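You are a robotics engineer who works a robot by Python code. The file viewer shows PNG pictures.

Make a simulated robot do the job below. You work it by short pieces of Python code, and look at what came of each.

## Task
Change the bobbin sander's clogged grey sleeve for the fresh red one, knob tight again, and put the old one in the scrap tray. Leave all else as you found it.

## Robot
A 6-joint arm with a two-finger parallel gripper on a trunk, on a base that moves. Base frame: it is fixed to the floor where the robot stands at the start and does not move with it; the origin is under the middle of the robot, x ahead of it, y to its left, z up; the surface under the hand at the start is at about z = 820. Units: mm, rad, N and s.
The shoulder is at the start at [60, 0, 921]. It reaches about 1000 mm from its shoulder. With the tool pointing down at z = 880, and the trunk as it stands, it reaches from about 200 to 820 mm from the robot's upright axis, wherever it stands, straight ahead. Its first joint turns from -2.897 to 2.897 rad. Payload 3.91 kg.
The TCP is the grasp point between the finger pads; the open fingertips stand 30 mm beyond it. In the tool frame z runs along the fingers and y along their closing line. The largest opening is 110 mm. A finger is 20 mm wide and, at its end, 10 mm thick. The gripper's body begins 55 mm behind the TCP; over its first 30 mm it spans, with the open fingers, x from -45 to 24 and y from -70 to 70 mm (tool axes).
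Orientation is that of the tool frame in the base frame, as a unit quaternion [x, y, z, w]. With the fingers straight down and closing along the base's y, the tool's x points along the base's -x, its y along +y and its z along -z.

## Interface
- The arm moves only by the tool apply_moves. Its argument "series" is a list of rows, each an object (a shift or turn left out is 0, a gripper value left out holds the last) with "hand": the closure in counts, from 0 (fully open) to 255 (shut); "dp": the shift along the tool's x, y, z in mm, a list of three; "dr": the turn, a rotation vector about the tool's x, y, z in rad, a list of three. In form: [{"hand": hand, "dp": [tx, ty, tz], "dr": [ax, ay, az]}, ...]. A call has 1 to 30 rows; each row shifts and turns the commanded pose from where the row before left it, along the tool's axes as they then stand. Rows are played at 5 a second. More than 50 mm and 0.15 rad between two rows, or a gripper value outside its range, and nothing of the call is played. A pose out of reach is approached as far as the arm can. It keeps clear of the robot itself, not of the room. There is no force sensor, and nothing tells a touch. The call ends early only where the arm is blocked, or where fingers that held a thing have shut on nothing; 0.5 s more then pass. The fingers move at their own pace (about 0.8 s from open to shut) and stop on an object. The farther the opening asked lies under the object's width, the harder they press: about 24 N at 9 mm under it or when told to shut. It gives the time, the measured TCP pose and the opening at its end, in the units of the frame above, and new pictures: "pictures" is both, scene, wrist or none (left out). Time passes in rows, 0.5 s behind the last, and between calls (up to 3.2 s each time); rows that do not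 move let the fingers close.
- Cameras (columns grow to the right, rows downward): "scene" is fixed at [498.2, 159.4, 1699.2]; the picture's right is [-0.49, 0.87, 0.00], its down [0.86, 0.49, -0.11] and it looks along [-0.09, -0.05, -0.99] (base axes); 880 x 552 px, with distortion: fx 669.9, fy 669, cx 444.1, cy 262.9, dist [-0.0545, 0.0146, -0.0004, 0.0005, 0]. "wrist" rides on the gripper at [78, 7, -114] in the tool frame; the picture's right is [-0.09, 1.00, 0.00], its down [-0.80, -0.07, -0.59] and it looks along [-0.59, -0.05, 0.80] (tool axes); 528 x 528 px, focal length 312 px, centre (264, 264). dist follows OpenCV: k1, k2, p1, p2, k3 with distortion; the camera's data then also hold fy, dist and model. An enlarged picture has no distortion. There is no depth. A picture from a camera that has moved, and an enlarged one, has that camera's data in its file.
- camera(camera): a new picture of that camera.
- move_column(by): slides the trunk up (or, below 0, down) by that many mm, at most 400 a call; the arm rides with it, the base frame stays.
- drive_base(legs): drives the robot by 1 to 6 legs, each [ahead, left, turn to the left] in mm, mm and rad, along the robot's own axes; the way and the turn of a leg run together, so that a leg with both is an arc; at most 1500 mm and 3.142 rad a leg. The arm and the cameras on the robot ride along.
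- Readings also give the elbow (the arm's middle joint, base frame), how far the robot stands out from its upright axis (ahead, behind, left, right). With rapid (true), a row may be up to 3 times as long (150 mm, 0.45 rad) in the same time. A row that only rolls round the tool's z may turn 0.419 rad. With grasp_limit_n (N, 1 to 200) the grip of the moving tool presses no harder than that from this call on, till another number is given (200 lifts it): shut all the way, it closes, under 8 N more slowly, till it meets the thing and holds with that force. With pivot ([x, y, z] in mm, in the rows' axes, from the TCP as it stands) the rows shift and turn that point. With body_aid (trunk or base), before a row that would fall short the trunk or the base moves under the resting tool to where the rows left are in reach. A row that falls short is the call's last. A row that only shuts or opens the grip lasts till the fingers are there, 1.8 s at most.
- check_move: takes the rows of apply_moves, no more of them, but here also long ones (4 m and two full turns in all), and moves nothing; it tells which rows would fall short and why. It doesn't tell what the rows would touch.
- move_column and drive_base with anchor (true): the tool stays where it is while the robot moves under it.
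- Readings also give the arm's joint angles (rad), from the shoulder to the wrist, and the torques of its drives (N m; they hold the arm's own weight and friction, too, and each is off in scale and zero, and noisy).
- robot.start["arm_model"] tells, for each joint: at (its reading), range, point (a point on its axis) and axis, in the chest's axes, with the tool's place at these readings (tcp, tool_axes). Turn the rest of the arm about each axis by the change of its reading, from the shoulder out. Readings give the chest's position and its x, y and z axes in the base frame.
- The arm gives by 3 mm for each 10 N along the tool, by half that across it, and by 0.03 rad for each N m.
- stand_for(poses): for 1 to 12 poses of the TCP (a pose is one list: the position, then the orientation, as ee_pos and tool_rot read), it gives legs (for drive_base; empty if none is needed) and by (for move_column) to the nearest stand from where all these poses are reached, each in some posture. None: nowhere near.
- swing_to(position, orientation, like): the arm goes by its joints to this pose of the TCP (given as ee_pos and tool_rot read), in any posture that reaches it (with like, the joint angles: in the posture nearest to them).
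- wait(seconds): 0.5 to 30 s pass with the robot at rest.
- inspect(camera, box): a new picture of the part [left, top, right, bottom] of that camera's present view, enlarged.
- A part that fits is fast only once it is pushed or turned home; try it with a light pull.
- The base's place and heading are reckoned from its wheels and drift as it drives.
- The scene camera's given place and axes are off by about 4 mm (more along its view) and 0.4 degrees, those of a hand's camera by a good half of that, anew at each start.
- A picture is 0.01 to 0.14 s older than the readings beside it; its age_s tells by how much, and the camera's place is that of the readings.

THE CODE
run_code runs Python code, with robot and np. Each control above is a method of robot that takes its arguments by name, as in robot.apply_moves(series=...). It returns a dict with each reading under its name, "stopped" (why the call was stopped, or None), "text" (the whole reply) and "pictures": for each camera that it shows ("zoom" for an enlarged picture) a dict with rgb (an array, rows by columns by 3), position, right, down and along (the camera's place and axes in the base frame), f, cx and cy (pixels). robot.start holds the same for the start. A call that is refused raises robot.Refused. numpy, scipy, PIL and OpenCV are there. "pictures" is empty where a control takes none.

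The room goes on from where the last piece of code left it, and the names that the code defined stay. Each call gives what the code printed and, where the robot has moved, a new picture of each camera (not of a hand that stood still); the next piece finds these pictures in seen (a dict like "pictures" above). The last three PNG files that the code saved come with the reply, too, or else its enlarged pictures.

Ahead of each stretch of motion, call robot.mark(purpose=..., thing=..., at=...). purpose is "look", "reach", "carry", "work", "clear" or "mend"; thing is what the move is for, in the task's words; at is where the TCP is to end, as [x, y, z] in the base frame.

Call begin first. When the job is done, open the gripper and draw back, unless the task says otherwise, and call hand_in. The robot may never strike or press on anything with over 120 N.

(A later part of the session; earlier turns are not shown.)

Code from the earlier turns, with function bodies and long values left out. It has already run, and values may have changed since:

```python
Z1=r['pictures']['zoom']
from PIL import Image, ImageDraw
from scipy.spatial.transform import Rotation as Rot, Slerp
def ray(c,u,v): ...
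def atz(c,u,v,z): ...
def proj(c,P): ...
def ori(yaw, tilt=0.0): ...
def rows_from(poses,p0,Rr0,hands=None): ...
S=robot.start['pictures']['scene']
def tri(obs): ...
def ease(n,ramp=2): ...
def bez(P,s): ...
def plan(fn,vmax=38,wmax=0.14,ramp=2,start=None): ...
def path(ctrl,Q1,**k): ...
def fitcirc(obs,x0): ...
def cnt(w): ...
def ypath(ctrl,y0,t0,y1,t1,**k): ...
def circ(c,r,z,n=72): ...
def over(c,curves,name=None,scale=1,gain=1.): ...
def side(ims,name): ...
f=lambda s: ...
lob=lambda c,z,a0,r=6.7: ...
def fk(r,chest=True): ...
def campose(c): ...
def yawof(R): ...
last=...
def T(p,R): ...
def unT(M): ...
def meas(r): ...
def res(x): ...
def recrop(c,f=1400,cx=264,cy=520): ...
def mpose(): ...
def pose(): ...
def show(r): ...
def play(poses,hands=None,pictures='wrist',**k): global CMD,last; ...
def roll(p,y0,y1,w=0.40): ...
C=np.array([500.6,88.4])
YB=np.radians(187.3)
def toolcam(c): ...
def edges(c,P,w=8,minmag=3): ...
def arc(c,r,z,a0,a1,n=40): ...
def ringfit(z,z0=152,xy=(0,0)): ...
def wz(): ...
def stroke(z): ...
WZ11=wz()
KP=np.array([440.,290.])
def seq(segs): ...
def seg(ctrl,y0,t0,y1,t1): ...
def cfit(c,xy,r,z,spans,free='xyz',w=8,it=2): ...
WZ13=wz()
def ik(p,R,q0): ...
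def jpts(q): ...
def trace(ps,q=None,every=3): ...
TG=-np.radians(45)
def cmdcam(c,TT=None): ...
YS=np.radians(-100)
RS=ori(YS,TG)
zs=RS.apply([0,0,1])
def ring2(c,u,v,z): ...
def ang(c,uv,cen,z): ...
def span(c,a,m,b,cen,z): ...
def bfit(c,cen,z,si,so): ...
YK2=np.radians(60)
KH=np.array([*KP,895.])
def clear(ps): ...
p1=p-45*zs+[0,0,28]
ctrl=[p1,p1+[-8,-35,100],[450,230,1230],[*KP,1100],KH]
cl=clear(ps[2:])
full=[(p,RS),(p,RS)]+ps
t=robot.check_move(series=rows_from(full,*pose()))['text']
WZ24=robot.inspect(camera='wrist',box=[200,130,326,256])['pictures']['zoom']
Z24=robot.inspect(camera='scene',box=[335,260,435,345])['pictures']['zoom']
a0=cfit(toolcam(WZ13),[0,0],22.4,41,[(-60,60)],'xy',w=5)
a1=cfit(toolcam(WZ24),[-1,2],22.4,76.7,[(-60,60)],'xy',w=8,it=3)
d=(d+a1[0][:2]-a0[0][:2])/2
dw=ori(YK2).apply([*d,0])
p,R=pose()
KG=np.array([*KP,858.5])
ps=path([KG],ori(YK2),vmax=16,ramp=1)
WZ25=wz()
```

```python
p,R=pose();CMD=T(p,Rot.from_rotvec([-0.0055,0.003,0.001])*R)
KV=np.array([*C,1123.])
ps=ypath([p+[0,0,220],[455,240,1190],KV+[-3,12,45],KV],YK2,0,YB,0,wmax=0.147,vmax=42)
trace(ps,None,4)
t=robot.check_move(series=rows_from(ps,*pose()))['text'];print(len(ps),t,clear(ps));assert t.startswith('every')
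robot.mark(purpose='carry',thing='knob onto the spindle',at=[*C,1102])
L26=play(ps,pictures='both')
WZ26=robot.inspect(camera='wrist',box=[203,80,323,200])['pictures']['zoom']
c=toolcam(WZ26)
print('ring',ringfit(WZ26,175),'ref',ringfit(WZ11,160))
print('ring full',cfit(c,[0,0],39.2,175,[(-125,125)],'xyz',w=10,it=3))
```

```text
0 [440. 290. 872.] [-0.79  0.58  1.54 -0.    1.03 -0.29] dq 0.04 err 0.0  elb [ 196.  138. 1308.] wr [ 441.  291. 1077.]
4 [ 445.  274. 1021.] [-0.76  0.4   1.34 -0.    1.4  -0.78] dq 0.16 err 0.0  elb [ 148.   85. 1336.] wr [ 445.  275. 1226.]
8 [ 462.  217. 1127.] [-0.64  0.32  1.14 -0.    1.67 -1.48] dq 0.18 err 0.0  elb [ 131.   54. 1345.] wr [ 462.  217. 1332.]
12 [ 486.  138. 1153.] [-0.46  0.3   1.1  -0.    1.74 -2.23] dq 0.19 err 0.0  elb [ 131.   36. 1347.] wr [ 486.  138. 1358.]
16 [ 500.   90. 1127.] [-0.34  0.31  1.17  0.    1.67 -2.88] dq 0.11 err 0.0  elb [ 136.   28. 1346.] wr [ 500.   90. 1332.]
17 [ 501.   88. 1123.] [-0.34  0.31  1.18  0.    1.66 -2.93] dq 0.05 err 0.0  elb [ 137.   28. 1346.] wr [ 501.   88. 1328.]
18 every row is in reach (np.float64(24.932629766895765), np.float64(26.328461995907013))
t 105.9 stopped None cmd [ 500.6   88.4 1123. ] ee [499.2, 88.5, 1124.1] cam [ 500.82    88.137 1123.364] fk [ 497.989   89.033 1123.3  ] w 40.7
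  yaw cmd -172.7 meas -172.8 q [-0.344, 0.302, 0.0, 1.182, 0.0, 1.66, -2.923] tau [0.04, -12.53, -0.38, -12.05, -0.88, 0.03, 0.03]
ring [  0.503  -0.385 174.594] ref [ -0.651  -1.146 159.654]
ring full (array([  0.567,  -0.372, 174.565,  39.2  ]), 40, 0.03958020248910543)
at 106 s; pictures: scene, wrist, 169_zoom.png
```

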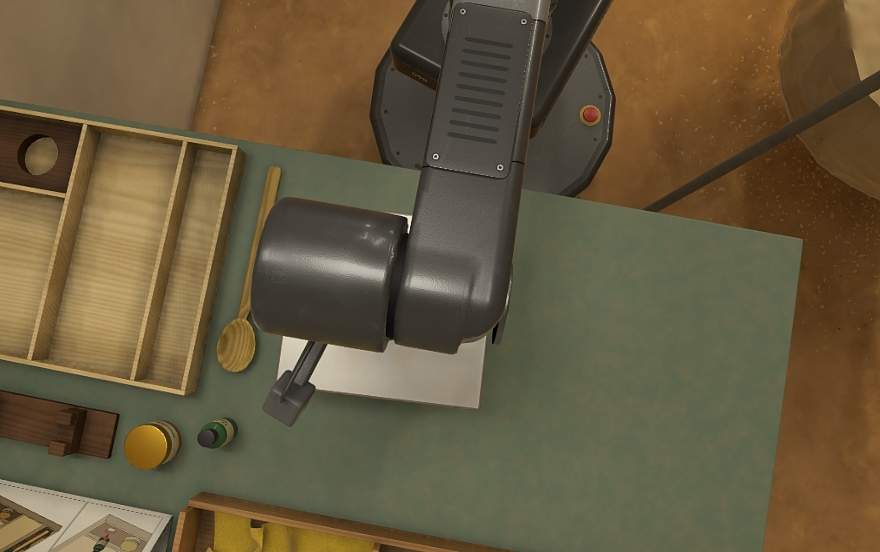

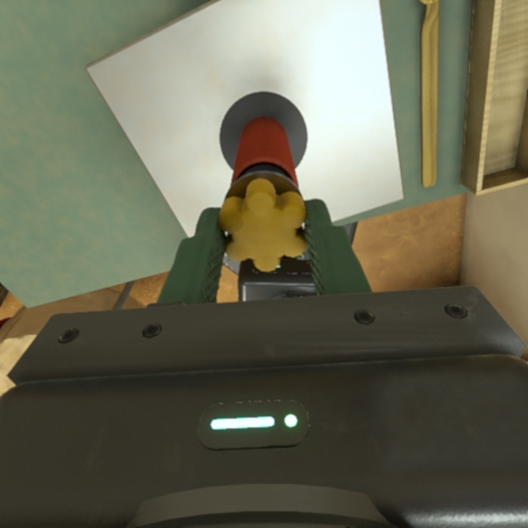

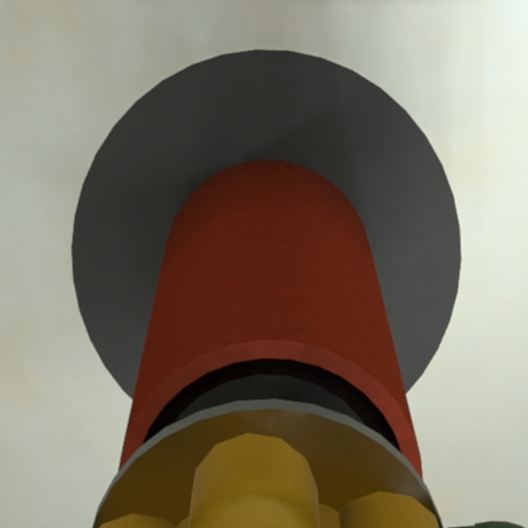

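```python
c=toolcam(WZ26)
for z in (64.5,65.5):
    print('sleeve inner',cfit(c,[0,0],19.23,z,[(-55,55)],'xy',w=7,it=3),'drum flat',cfit(c,[0,0],16.0,z,[(-40,40)],'xy',w=6,it=3))
print('washer',cfit(c,[0,0],22.4,40.5,[(-50,50)],'xy',w=5,it=3))
print('sleeve offset from drum, tool axes',ori(YB).inv().apply([-0.58,-0.29,0]))
print('ring true r',cfit(c,[0,0],40.2,180,[(-125,125)],'xyz',w=10,it=3))
over(c,[circ([0,0],16,65),circ([0,0],19.23,65),circ([-0.5,0],22.4,40.5)],'o.png',scale=2,gain=1.8)
```

```text
sleeve inner (array([-0.362,  0.312, 64.5  , 19.23 ]), 40, 0.0662403106515832) drum flat (array([ 0.833,  0.127, 64.5  , 16.   ]), 40, 0.03601687677334375)
sleeve inner (array([-0.676,  0.273, 65.5  , 19.23 ]), 40, 0.06336315509415158) drum flat (array([ 0.496,  0.099, 65.5  , 16.   ]), 40, 0.03345152446613575)
washer (array([-0.126, -0.11 , 40.5  , 22.4  ]), 40, 0.028808651972545007)
sleeve offset from drum, tool axes [-0.612  0.214  0.   ]
ring true r (array([ -1.394,  -0.551, 181.913,  40.2  ]), 40, 0.04391945856178836)
at 106 s; pictures: o.png
```

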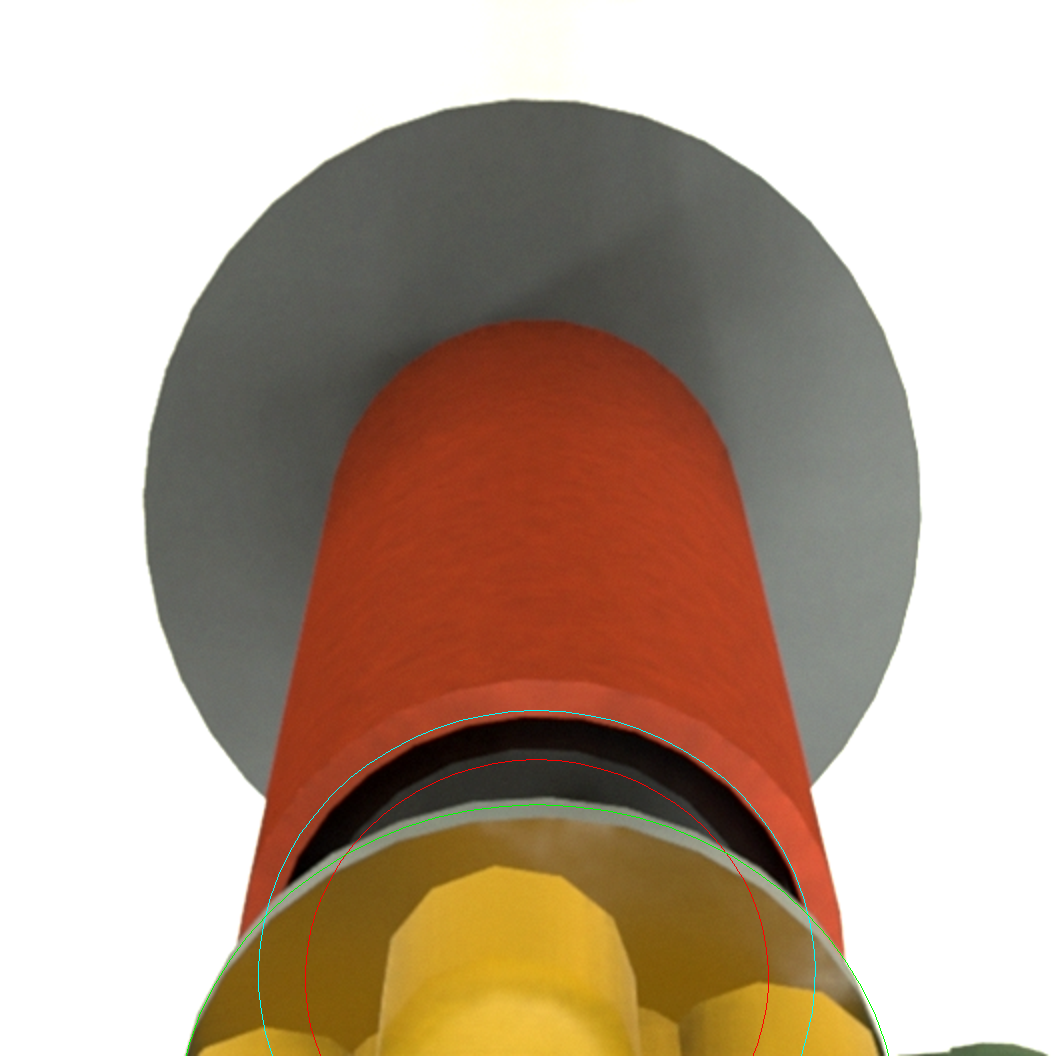

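```python
C2=C+[0.5,-0.1]
robot.mark(purpose='carry',thing='knob onto the spindle',at=[*C2,1101])
L27=play([(np.array([*C2,z]),ori(YB)) for z in (1120,1116,1112,1108,1104,1101,1100.5)]);WZ27=wz();print(ringfit(WZ27,155))
```

```text
t 107.4 stopped None cmd [ 501.1   88.3 1100.5] ee [499.6, 87.8, 1102.4] cam [ 498.933   88.658 1102.235] fk [ 497.686   88.99  1103.182] w 40.6
  yaw cmd -172.7 meas -172.7 q [-0.344, 0.305, 0.0, 1.234, 0.0, 1.604, -2.923] tau [-0.29, -12.6, -0.31, -11.96, -1.01, 0.06, 0.06]
[  0.433  -0.527 154.083]
at 107 s; pictures: scene, wrist, 173_zoom.png
```

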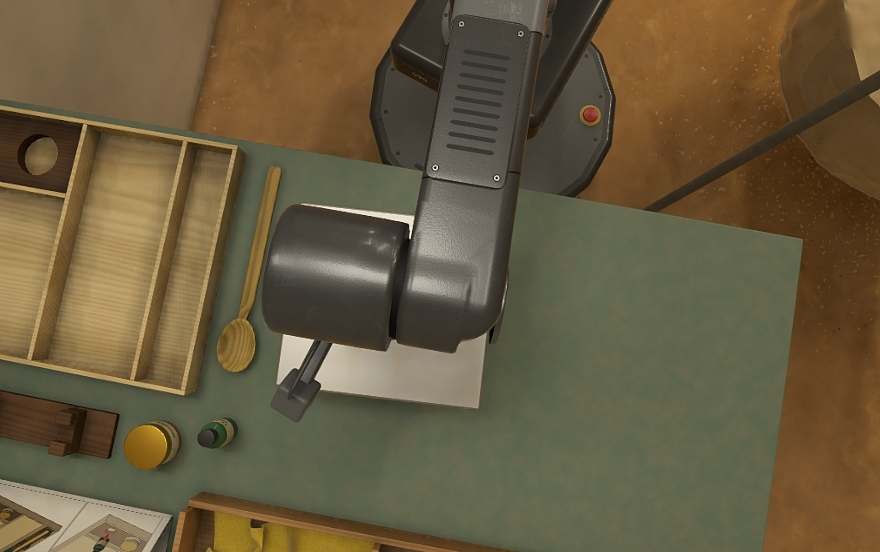

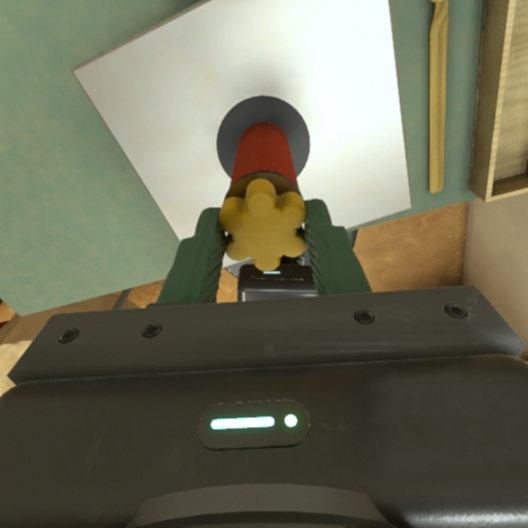

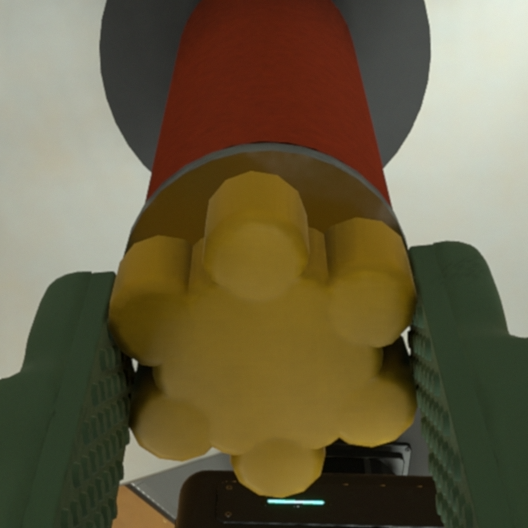

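```python
YE=YB-np.radians(330);YF=YE+np.radians(300)
robot.mark(purpose='work',thing='knob (screw on)',at=[*C2,1100])
P=np.array([*C2,1097.3])
L28=play([(P,ori(YB-0.1))]+roll(P,YB-0.1,YE,0.36));WZ28=wz();print(ringfit(WZ28,153))
```

```text
t 111.4 stopped None cmd [ 501.1   88.3 1097.3] ee [499.6, 87.4, 1100.5] cam [ 500.138   87.842 1101.392] fk [ 499.012   87.733 1102.001] w 40.6
  yaw cmd -142.7 meas -142.7 q [-0.344, 0.307, 0.0, 1.237, -0.002, 1.599, 2.833] tau [0.28, -10.52, -0.31, -10.14, -0.52, -0.36, 0.04]
[  0.386  -0.639 152.882]
at 111 s; pictures: scene, wrist, 177_zoom.png
```

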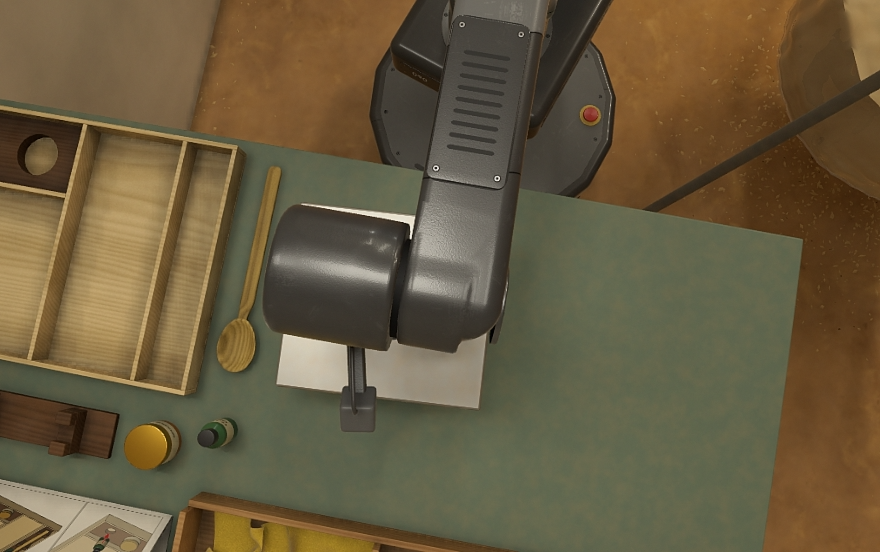

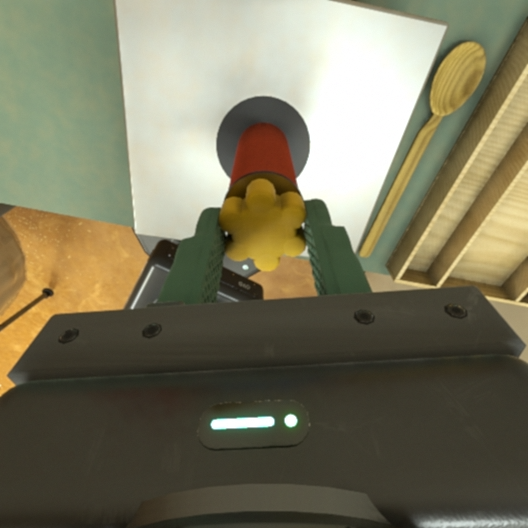

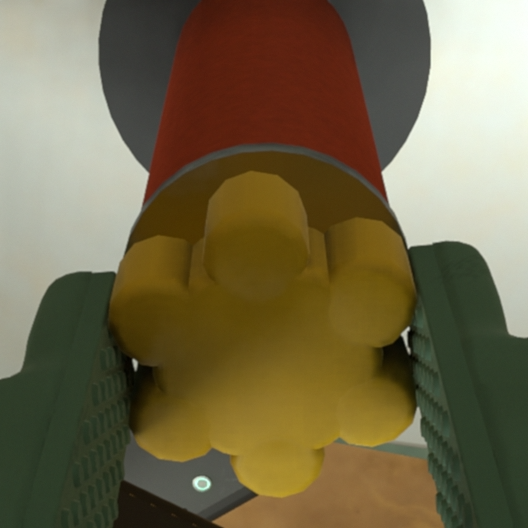

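```python
def regrip(z,y0,y1):
    P=np.array([*C2,z])
    ps=[(P,ori(y0))]*2+roll(P,y0,y1);hs=[None,cnt(60)]+[None]*(len(ps)-2)
    ps+=[ps[-1]]*2;hs+=[None,255];play(ps,hs);return ringfit(wz())
def tighten(z,y0,y1,w=0.36):
    P=np.array([*C2,z]);play([(P,ori(y0-0.1))]+roll(P,y0-0.1,y1,w));return ringfit(wz())
robot.mark(purpose='work',thing='knob (screw on)',at=[*C2,1098])
for z in (1099.5,1098.5):
    a=regrip(z,YE,YF);b=tighten(z-1.5,YF,YE);print(a,b,b[2]-a[2])
    if last['stopped'] or abs(last['joint torques'][6])>0.25 or not -1.5<b[2]-a[2]<-0.6: break
```

```text
t 116.8 stopped None cmd [ 501.1   88.3 1099.5] ee [499.1, 88.6, 1101.3] cam [ 500.087   88.267 1100.248] fk [ 498.195   87.935 1100.788] w 40.6
  yaw cmd 157.3 meas 157.3 q [-0.344, 0.304, 0.0, 1.241, 0.0, 1.593, -2.403] tau [0.48, -13.06, -0.94, -12.52, -1.08, 0.13, -0.01]
t 120.6 stopped None cmd [ 501.1   88.3 1098. ] ee [500.0, 88.4, 1099.2] cam [ 500.851   87.401 1098.59 ] fk [ 497.959   87.38  1099.543] w 40.6
  yaw cmd -142.7 meas -142.9 q [-0.342, 0.305, 0.0, 1.243, 0.002, 1.592, 2.836] tau [-0.08, -12.65, -0.21, -10.77, -1.0, 0.28, 0.02]
[ -0.395  -0.335 152.183] [ -0.3    -0.303 151.143] -1.0399110655375807
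t 125.8 stopped None cmd [ 501.1   88.3 1098.5] ee [499.5, 88.7, 1099.7] cam [ 500.195   89.177 1099.804] fk [ 497.119   88.095 1100.046] w 40.6
  yaw cmd 157.3 meas 157.2 q [-0.346, 0.302, 0.0, 1.246, -0.002, 1.59, -2.4] tau [0.36, -11.6, -0.46, -10.71, -0.89, 0.26, 0.01]
t 129.6 stopped None cmd [ 501.1   88.3 1097. ] ee [499.0, 87.2, 1097.9] cam [ 500.232   88.358 1098.286] fk [ 497.577   87.148 1099.505] w 40.6
  yaw cmd -142.7 meas -143.0 q [-0.344, 0.305, 0.0, 1.244, 0.0, 1.592, 2.84] tau [-1.25, -11.52, -0.39, -12.0, -0.22, -0.02, 0.04]
[ -0.142  -0.285 151.578] [  0.369  -0.368 150.547] -1.0316100827362789
at 130 s; pictures: scene, wrist, 184_zoom.png, 187_zoom.png, 190_zoom.png
```

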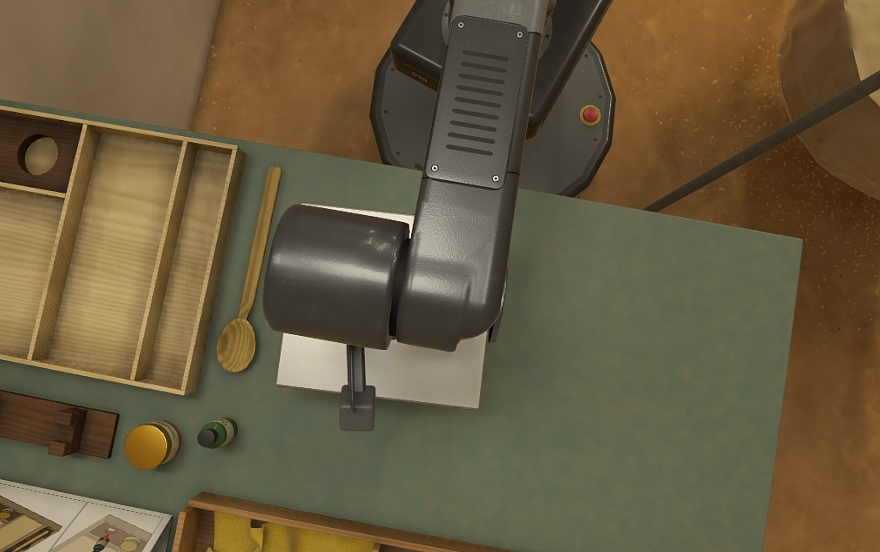

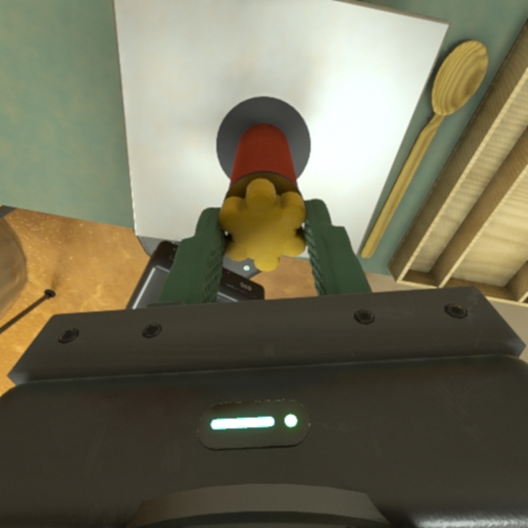

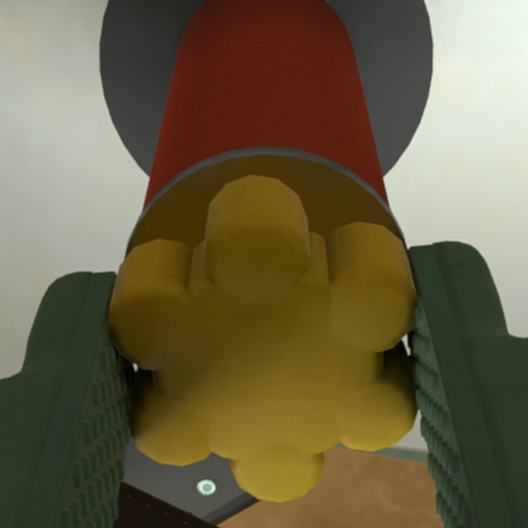

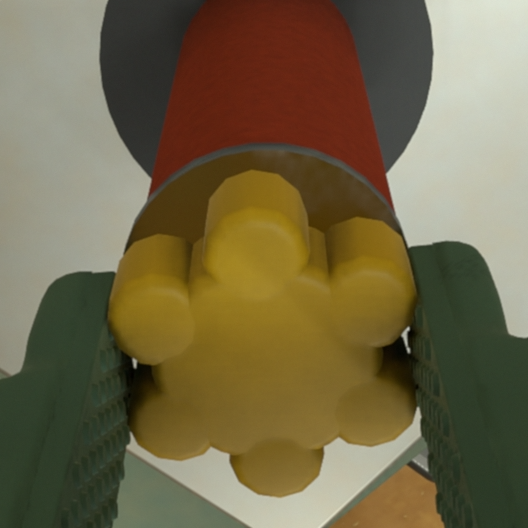

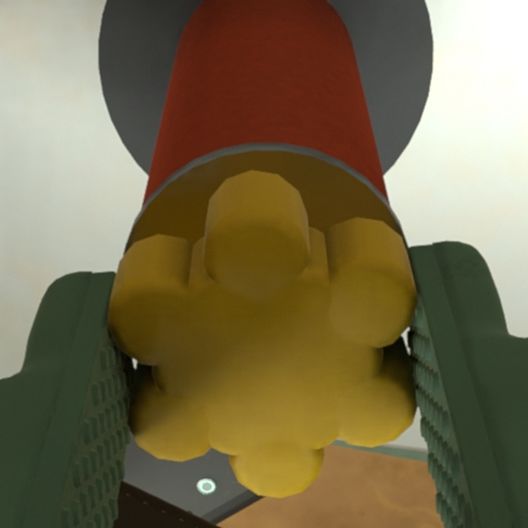

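```python
robot.mark(purpose='work',thing='knob (tighten)',at=[*C2,1097])
a=regrip(1097.3,YE,YF);WZ30=wz();print(a)
y=YF-np.radians(150);b=tighten(1096.3,YF,y,0.33);print(b)
P=np.array([*C2,1096.3])
def more(deg,w=0.25):
    global y
    play(roll(P,y,y-np.radians(deg),w));y-=np.radians(deg)
    q=last['joint angles'];lag=-(q[0]+q[6])-y;print('  turned',round(np.degrees(YF-y)),'lag',round(lag,3),'tau7',last['joint torques'][6]);return lag
while y>YE+0.1 and abs(last['joint torques'][6])<0.2 and last['gripper_width']<41.2 and not last['stopped']:
    more(37.5)
WZ31=wz();print(ringfit(WZ31,150))
```

```text
t 135.2 stopped None cmd [ 501.1   88.3 1097.3] ee [499.1, 88.6, 1098.4] cam [ 500.564   88.33  1096.707] fk [ 497.8     88.206 1098.664] w 40.6
  yaw cmd 157.3 meas 157.2 q [-0.346, 0.307, 0.0, 1.244, -0.002, 1.592, -2.402] tau [-0.34, -13.04, -0.42, -12.3, -1.15, -0.54, -0.02]
[  0.302  -0.865 149.711]
t 137.8 stopped None cmd [ 501.1   88.3 1096.3] ee [499.6, 88.4, 1097.9] cam [ 501.245   88.072 1095.559] fk [ 498.627   87.906 1097.451] w 40.6
  yaw cmd 7.3 meas 6.9 q [-0.344, 0.307, 0.0, 1.246, 0.002, 1.588, 0.223] tau [-0.45, -13.52, 0.11, -11.69, -0.38, 0.3, 0.07]
[  0.093  -0.617 149.164]
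t 138.9 stopped None cmd [ 501.1   88.3 1096.3] ee [499.9, 87.5, 1096.7] cam [ 500.855   88.606 1096.936] fk [ 498.116   87.298 1097.745] w 40.6
  yaw cmd -30.2 meas -30.5 q [-0.344, 0.305, 0.0, 1.248, 0.0, 1.587, 0.876] tau [-0.78, -13.7, -0.04, -11.96, -0.46, 0.31, 0.08]
  turned 188 lag -0.005 tau7 0.08
t 140.0 stopped None cmd [ 501.1   88.3 1096.3] ee [499.7, 87.4, 1096.5] cam [ 500.378   87.265 1097.16 ] fk [ 497.921   86.747 1097.106] w 40.6
  yaw cmd -67.7 meas -68.1 q [-0.342, 0.305, 0.0, 1.25, 0.0, 1.585, 1.531] tau [0.03, -13.36, -0.18, -12.44, -0.99, 0.35, 0.02]
  turned 225 lag -0.007 tau7 0.02
t 141.1 stopped None cmd [ 501.1   88.3 1096.3] ee [499.5, 87.4, 1096.4] cam [ 499.802   87.522 1096.321] fk [ 497.877   87.342 1097.227] w 40.6
  yaw cmd -105.2 meas -105.5 q [-0.344, 0.305, 0.0, 1.25, -0.002, 1.585, 2.183] tau [0.5, -13.8, -0.48, -12.14, -1.06, -0.11, 0.05]
  turned 262 lag -0.003 tau7 0.05
t 142.2 stopped None cmd [ 501.1   88.3 1096.3] ee [498.4, 87.9, 1096.2] cam [ 501.051   87.631 1096.336] fk [ 497.888   87.281 1097.227] w 40.6
  yaw cmd -142.7 meas -143.0 q [-0.344, 0.305, 0.0, 1.25, -0.002, 1.585, 2.838] tau [0.72, -13.63, -0.47, -12.05, -0.75, -0.06, -0.04]
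  turned 300 lag -0.003 tau7 -0.04
[  0.195  -0.664 148.694]
at 142 s; pictures: scene, wrist, 195_zoom.png, 198_zoom.png, 207_zoom.png
```

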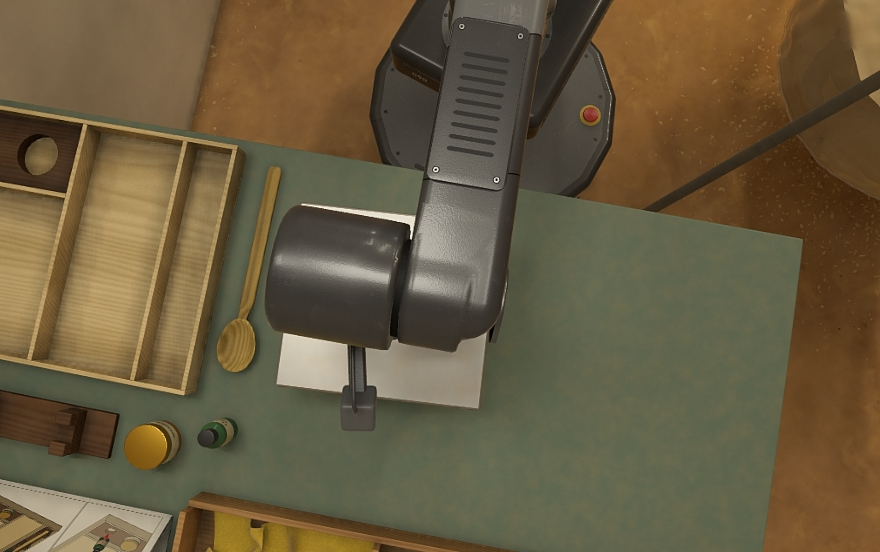

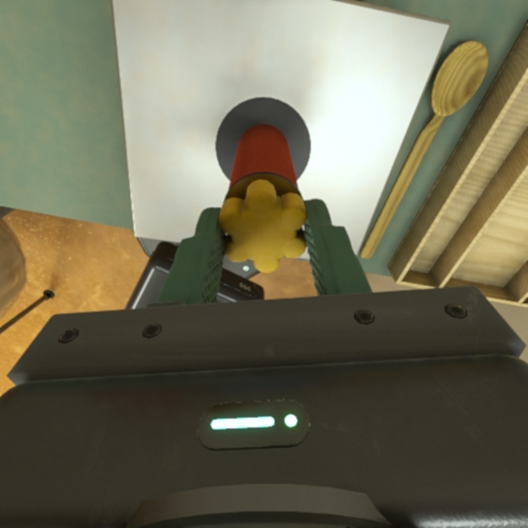

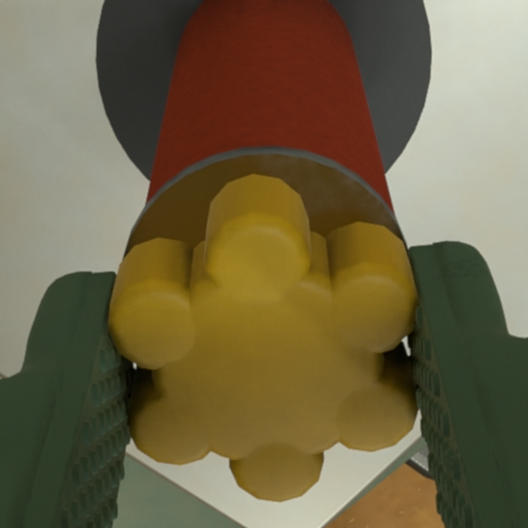

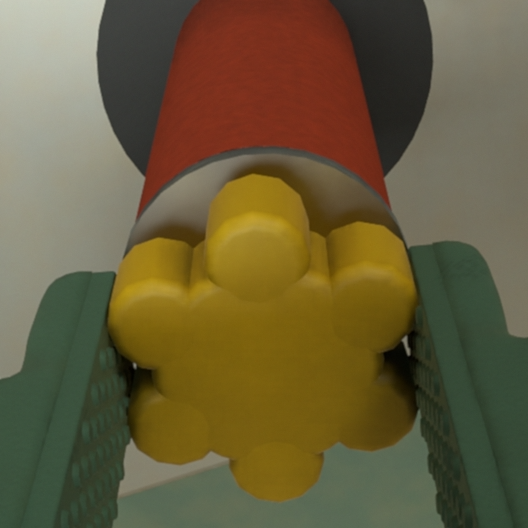

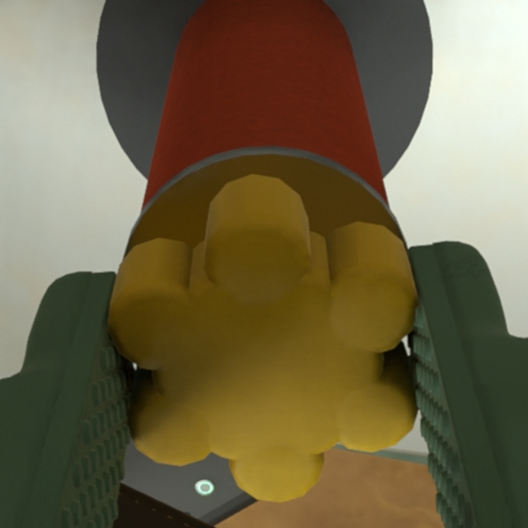

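```python
robot.mark(purpose='work',thing='knob (tighten)',at=[*C2,1097])
YF=YE+np.radians(240)
a=regrip(1096.8,YE,YF);WZ32=wz();print(a);y=YF
P=np.array([*C2,1096.8])
while y>YE+0.1 and abs(last['joint torques'][6])<0.2 and last['gripper_width']<41.2 and not last['stopped']:
    more(40)
WZ33=wz();print(ringfit(WZ33,149))
```

```text
t 146.8 stopped None cmd [ 501.1   88.3 1096.8] ee [498.9, 88.8, 1096.7] cam [ 500.46    88.254 1098.222] fk [ 497.915   87.63  1098.146] w 40.6
  yaw cmd 97.3 meas 97.0 q [-0.346, 0.305, 0.0, 1.248, -0.005, 1.588, -1.346] tau [0.45, -12.99, -0.37, -12.49, -1.09, 0.07, -0.09]
[ -1.13   -0.412 149.578]
t 148.1 stopped None cmd [ 501.1   88.3 1096.8] ee [498.9, 88.8, 1096.6] cam [ 500.588   88.201 1097.948] fk [ 498.041   88.034 1098.68 ] w 40.6
  yaw cmd 57.3 meas 56.9 q [-0.346, 0.307, 0.0, 1.244, -0.003, 1.592, -0.649] tau [-0.1, -13.4, -0.23, -13.72, -0.94, -0.45, 0.0]
  turned 40 lag -0.005 tau7 0.0
t 149.3 stopped None cmd [ 501.1   88.3 1096.8] ee [498.8, 88.7, 1096.4] cam [ 500.455   87.361 1096.972] fk [ 497.757   87.651 1097.655] w 40.6
  yaw cmd 17.3 meas 17.3 q [-0.344, 0.307, 0.0, 1.246, 0.0, 1.592, 0.04] tau [0.22, -13.54, -0.19, -11.67, -1.18, -0.13, 0.07]
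  turned 80 lag 0.002 tau7 0.07
t 150.4 stopped None cmd [ 501.1   88.3 1096.8] ee [498.9, 88.8, 1096.3] cam [ 499.661   89.632 1097.447] fk [ 498.026   87.978 1097.527] w 40.6
  yaw cmd -22.7 meas -23.0 q [-0.344, 0.309, 0.0, 1.244, 0.002, 1.592, 0.745] tau [0.34, -12.95, -0.13, -13.14, -0.89, -0.73, 0.06]
  turned 120 lag -0.005 tau7 0.06
t 151.5 stopped None cmd [ 501.1   88.3 1096.8] ee [498.9, 88.9, 1096.2] cam [ 499.678   88.328 1096.696] fk [ 498.194   87.356 1097.525] w 40.6
  yaw cmd -62.7 meas -63.0 q [-0.342, 0.307, 0.0, 1.246, 0.002, 1.59, 1.443] tau [0.19, -13.37, -0.31, -12.63, -1.23, 0.22, -0.02]
  turned 160 lag -0.007 tau7 -0.02
t 153.1 stopped None cmd [ 501.1   88.3 1096.8] ee [499.2, 89.1, 1097.4] cam [ 500.828   88.726 1097.433] fk [ 497.953   87.774 1097.725] w 40.6
  yaw cmd -102.7 meas -102.5 q [-0.346, 0.305, 0.0, 1.248, -0.002, 1.588, 2.135] tau [-1.17, -15.89, -0.4, -14.21, -0.92, 0.1, 0.21]
  turned 200 lag 0.003 tau7 0.21
[ -0.105  -0.39  149.024]
at 153 s; pictures: scene, wrist, 211_zoom.png, 212_zoom.png, 223_zoom.png
```

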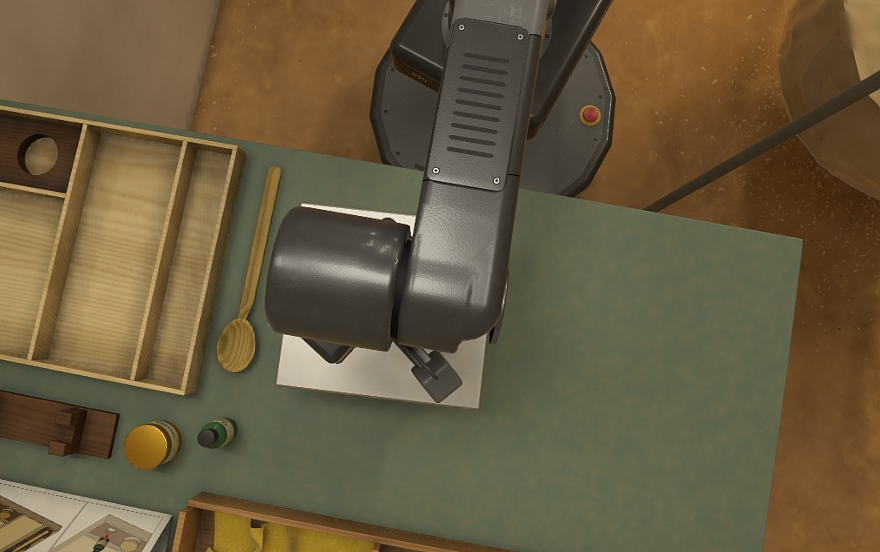

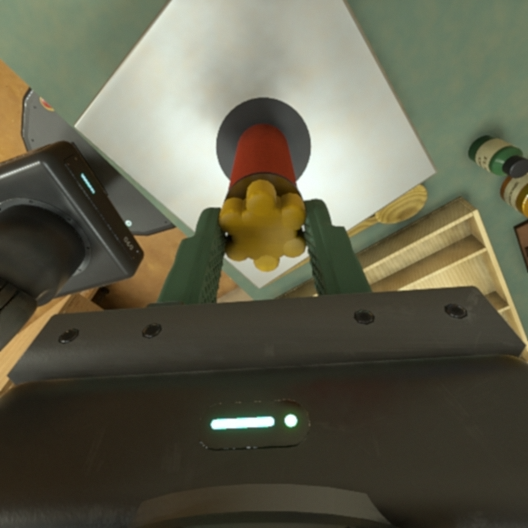

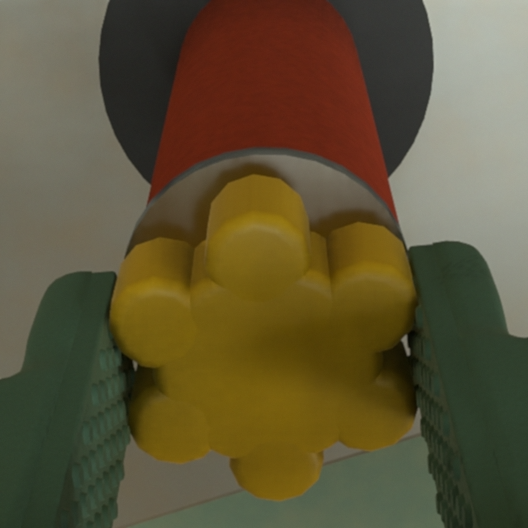

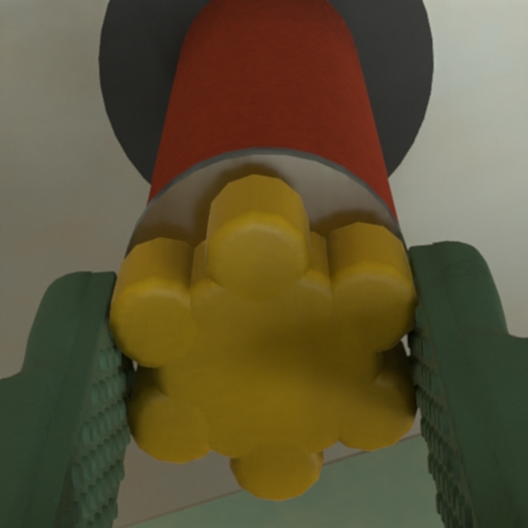

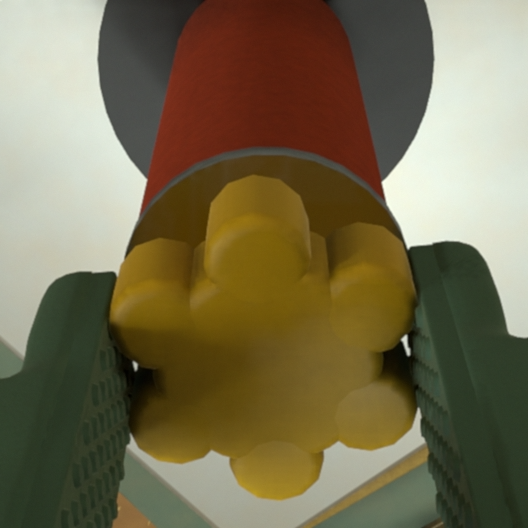

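```python
robot.mark(purpose='work',thing='knob (tighten)',at=[*C2,1097])
P=np.array([*C2,1096.3])
while y>YE+0.1 and abs(last['joint torques'][6])<0.65 and last['gripper_width']<41.5 and not last['stopped']:
    more(13)
WZ34=wz();print(ringfit(WZ34,149))
```

```text
t 153.7 stopped None cmd [ 501.1   88.3 1096.3] ee [499.3, 89.3, 1097.4] cam [ 499.926   88.629 1097.408] fk [ 498.062   87.837 1097.776] w 40.6
  yaw cmd -115.7 meas -114.5 q [-0.346, 0.305, 0.0, 1.248, -0.002, 1.588, 2.342] tau [-0.23, -14.47, -0.36, -13.33, -0.71, 0.17, 0.77]
  turned 213 lag 0.023 tau7 0.77
[ -0.308  -0.351 148.969]
at 154 s; pictures: scene, wrist, 227_zoom.png
```

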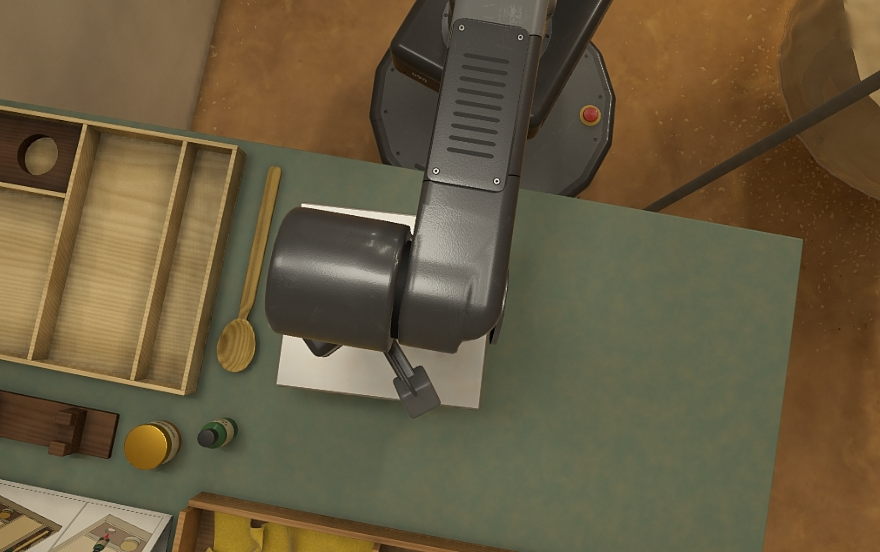

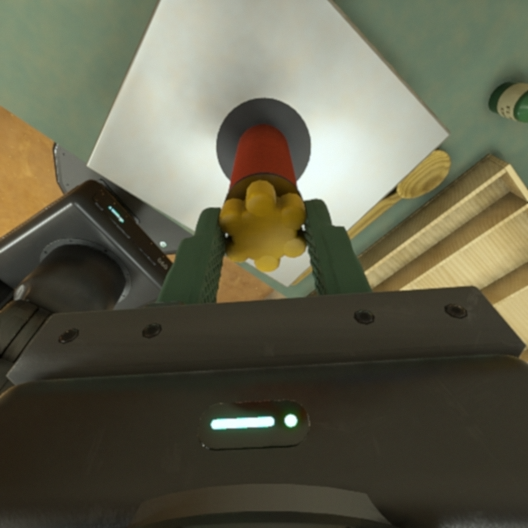

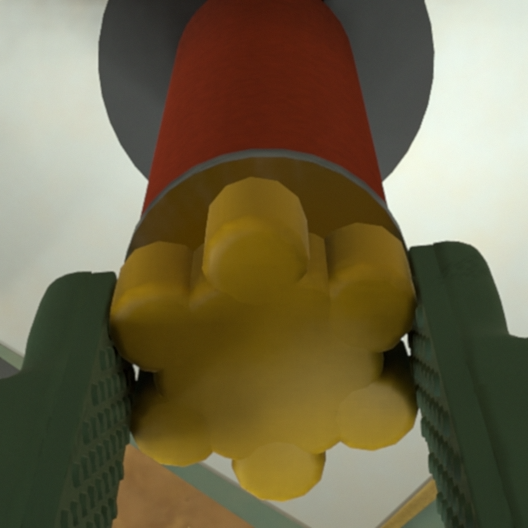

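```python
robot.mark(purpose='work',thing='knob (tighten)',at=[*C2,1097])
more(6)
WZ35=wz();print(ringfit(WZ35,149))
```

```text
t 154.3 stopped None cmd [ 501.1   88.3 1096.3] ee [500.1, 89.4, 1098.1] cam [ 501.532   89.628 1097.34 ] fk [ 498.708   88.971 1097.454] w 42.0
  yaw cmd -121.7 meas -120.6 q [-0.346, 0.307, 0.0, 1.246, 0.0, 1.588, 2.45] tau [-0.36, -14.39, -0.31, -13.24, -0.94, 0.71, 0.86]
  turned 219 lag 0.02 tau7 0.86
[ -1.726  -0.544 149.217]
at 154 s; pictures: scene, wrist, 231_zoom.png
```

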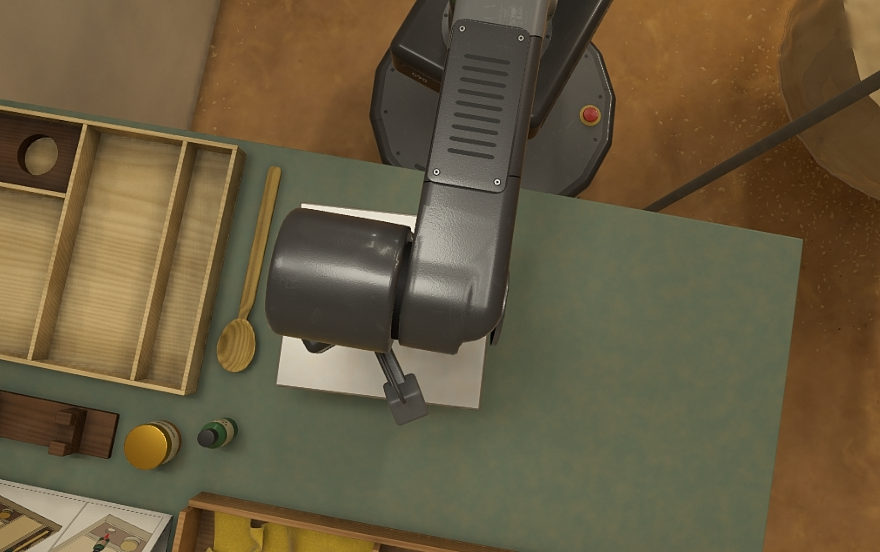

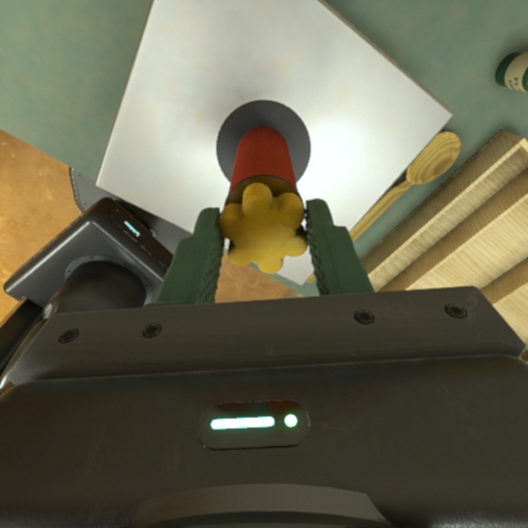

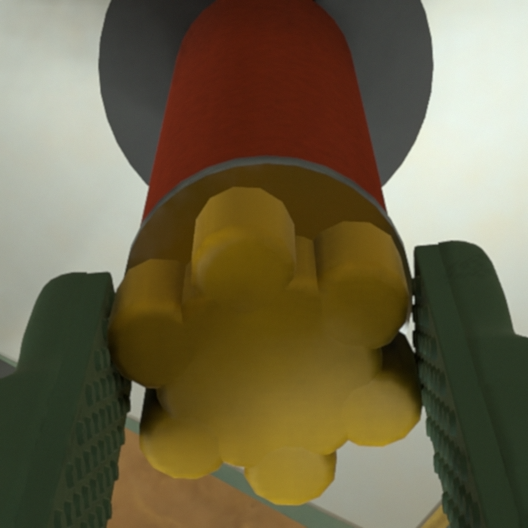

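```python
END=np.array([460.,-50,1200]);p=pose()[0]
ps=plan(seq([seg([p,p+[0,0,30]],y,0,y,0),seg([p+[0,0,30],p+[0,0,95],END],y,0,y,0)]),vmax=36)
full=[(p,ori(y))]+ps
t=robot.check_move(series=rows_from(full,*pose()))['text'];assert t.startswith('every'),t
robot.mark(purpose='clear',thing='knob',at=[float(x) for x in END])
L40=play(full,[0]+[None]*len(ps),pictures='both')
Z40=robot.inspect(camera='scene',box=[320,240,460,360])['pictures']['zoom']
side([Image.fromarray(z['rgb'][100:480,230:630]) for z in (Z1,Z40)],'ba.png')
S2=L40['pictures']['scene']
Image.fromarray(np.clip(np.abs(S2['rgb'].astype(int)-S['rgb'].astype(int))*3,0,255).astype(np.uint8)).save('diff.png')
for z in (Z1,Z40): print(cfit(z,[500.2,87.9],22.5,1061,[(50,105),(135,150)],'xy',w=5),cfit(z,[500.2,88.3],40.2,946,[(0,180)],'xy',w=5))
```

```text
t 158.0 stopped None cmd [ 460.  -50. 1200.] ee [458.6, -49.1, 1202.2] cam [ 459.227  -51.041 1201.145] fk [ 457.281  -50.768 1202.008] w 109.9
  yaw cmd -121.7 meas -122.0 q [-0.038, 0.201, 0.0, 1.082, 0.0, 1.859, 2.166] tau [-0.43, -10.4, -0.44, -10.98, -0.82, -0.09, 0.04]
(array([ 500.132,   88.027, 1061.   ,   22.5  ]), 80, 0.041962566925164424) (array([500.099,  88.331, 946.   ,  40.2  ]), 40, 0.04098300018962675)
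(array([ 500.149,   88.018, 1061.   ,   22.5  ]), 80, 0.040520005850492424) (array([500.105,  88.331, 946.   ,  40.2  ]), 40, 0.044937684286701085)
at 158 s; pictures: scene, wrist, ba.png, diff.png
```

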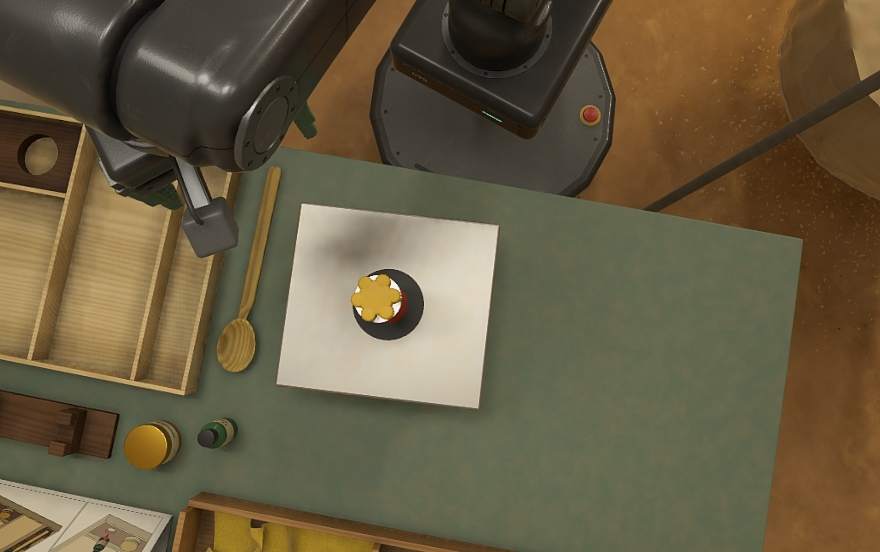

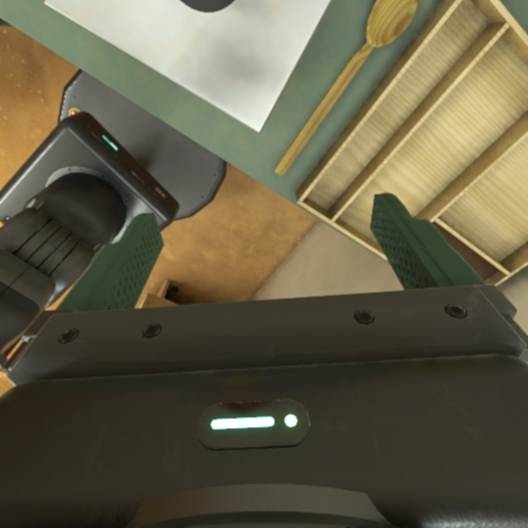

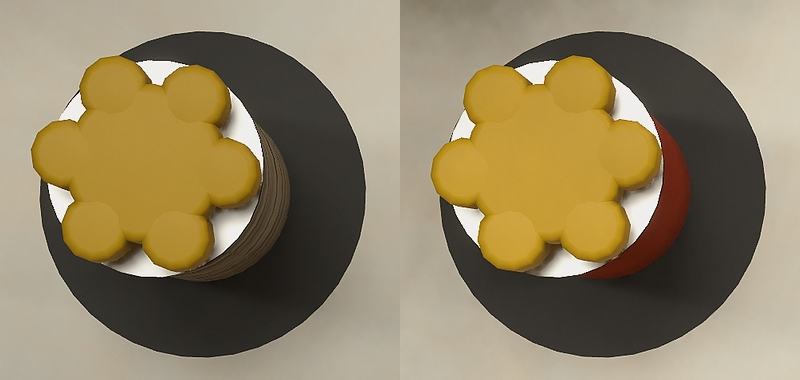

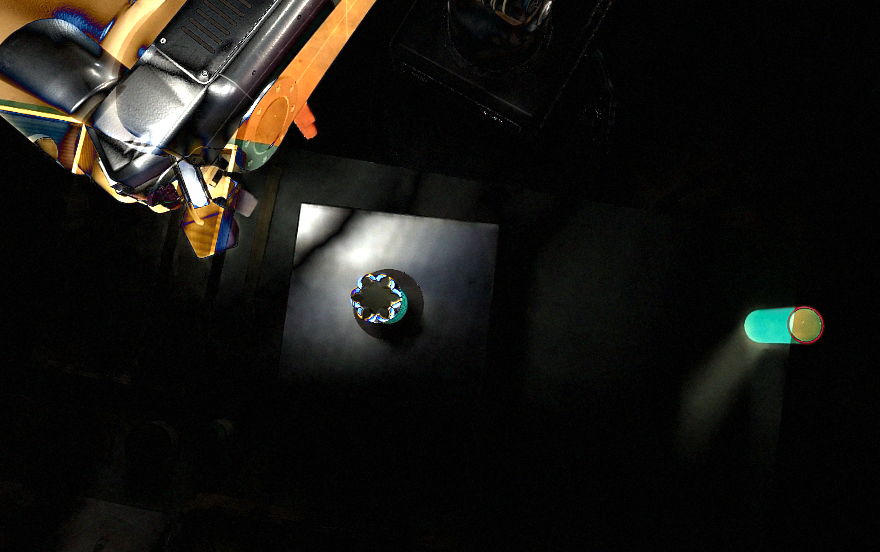

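Request:
hand_in()

```text
Handed in.
```

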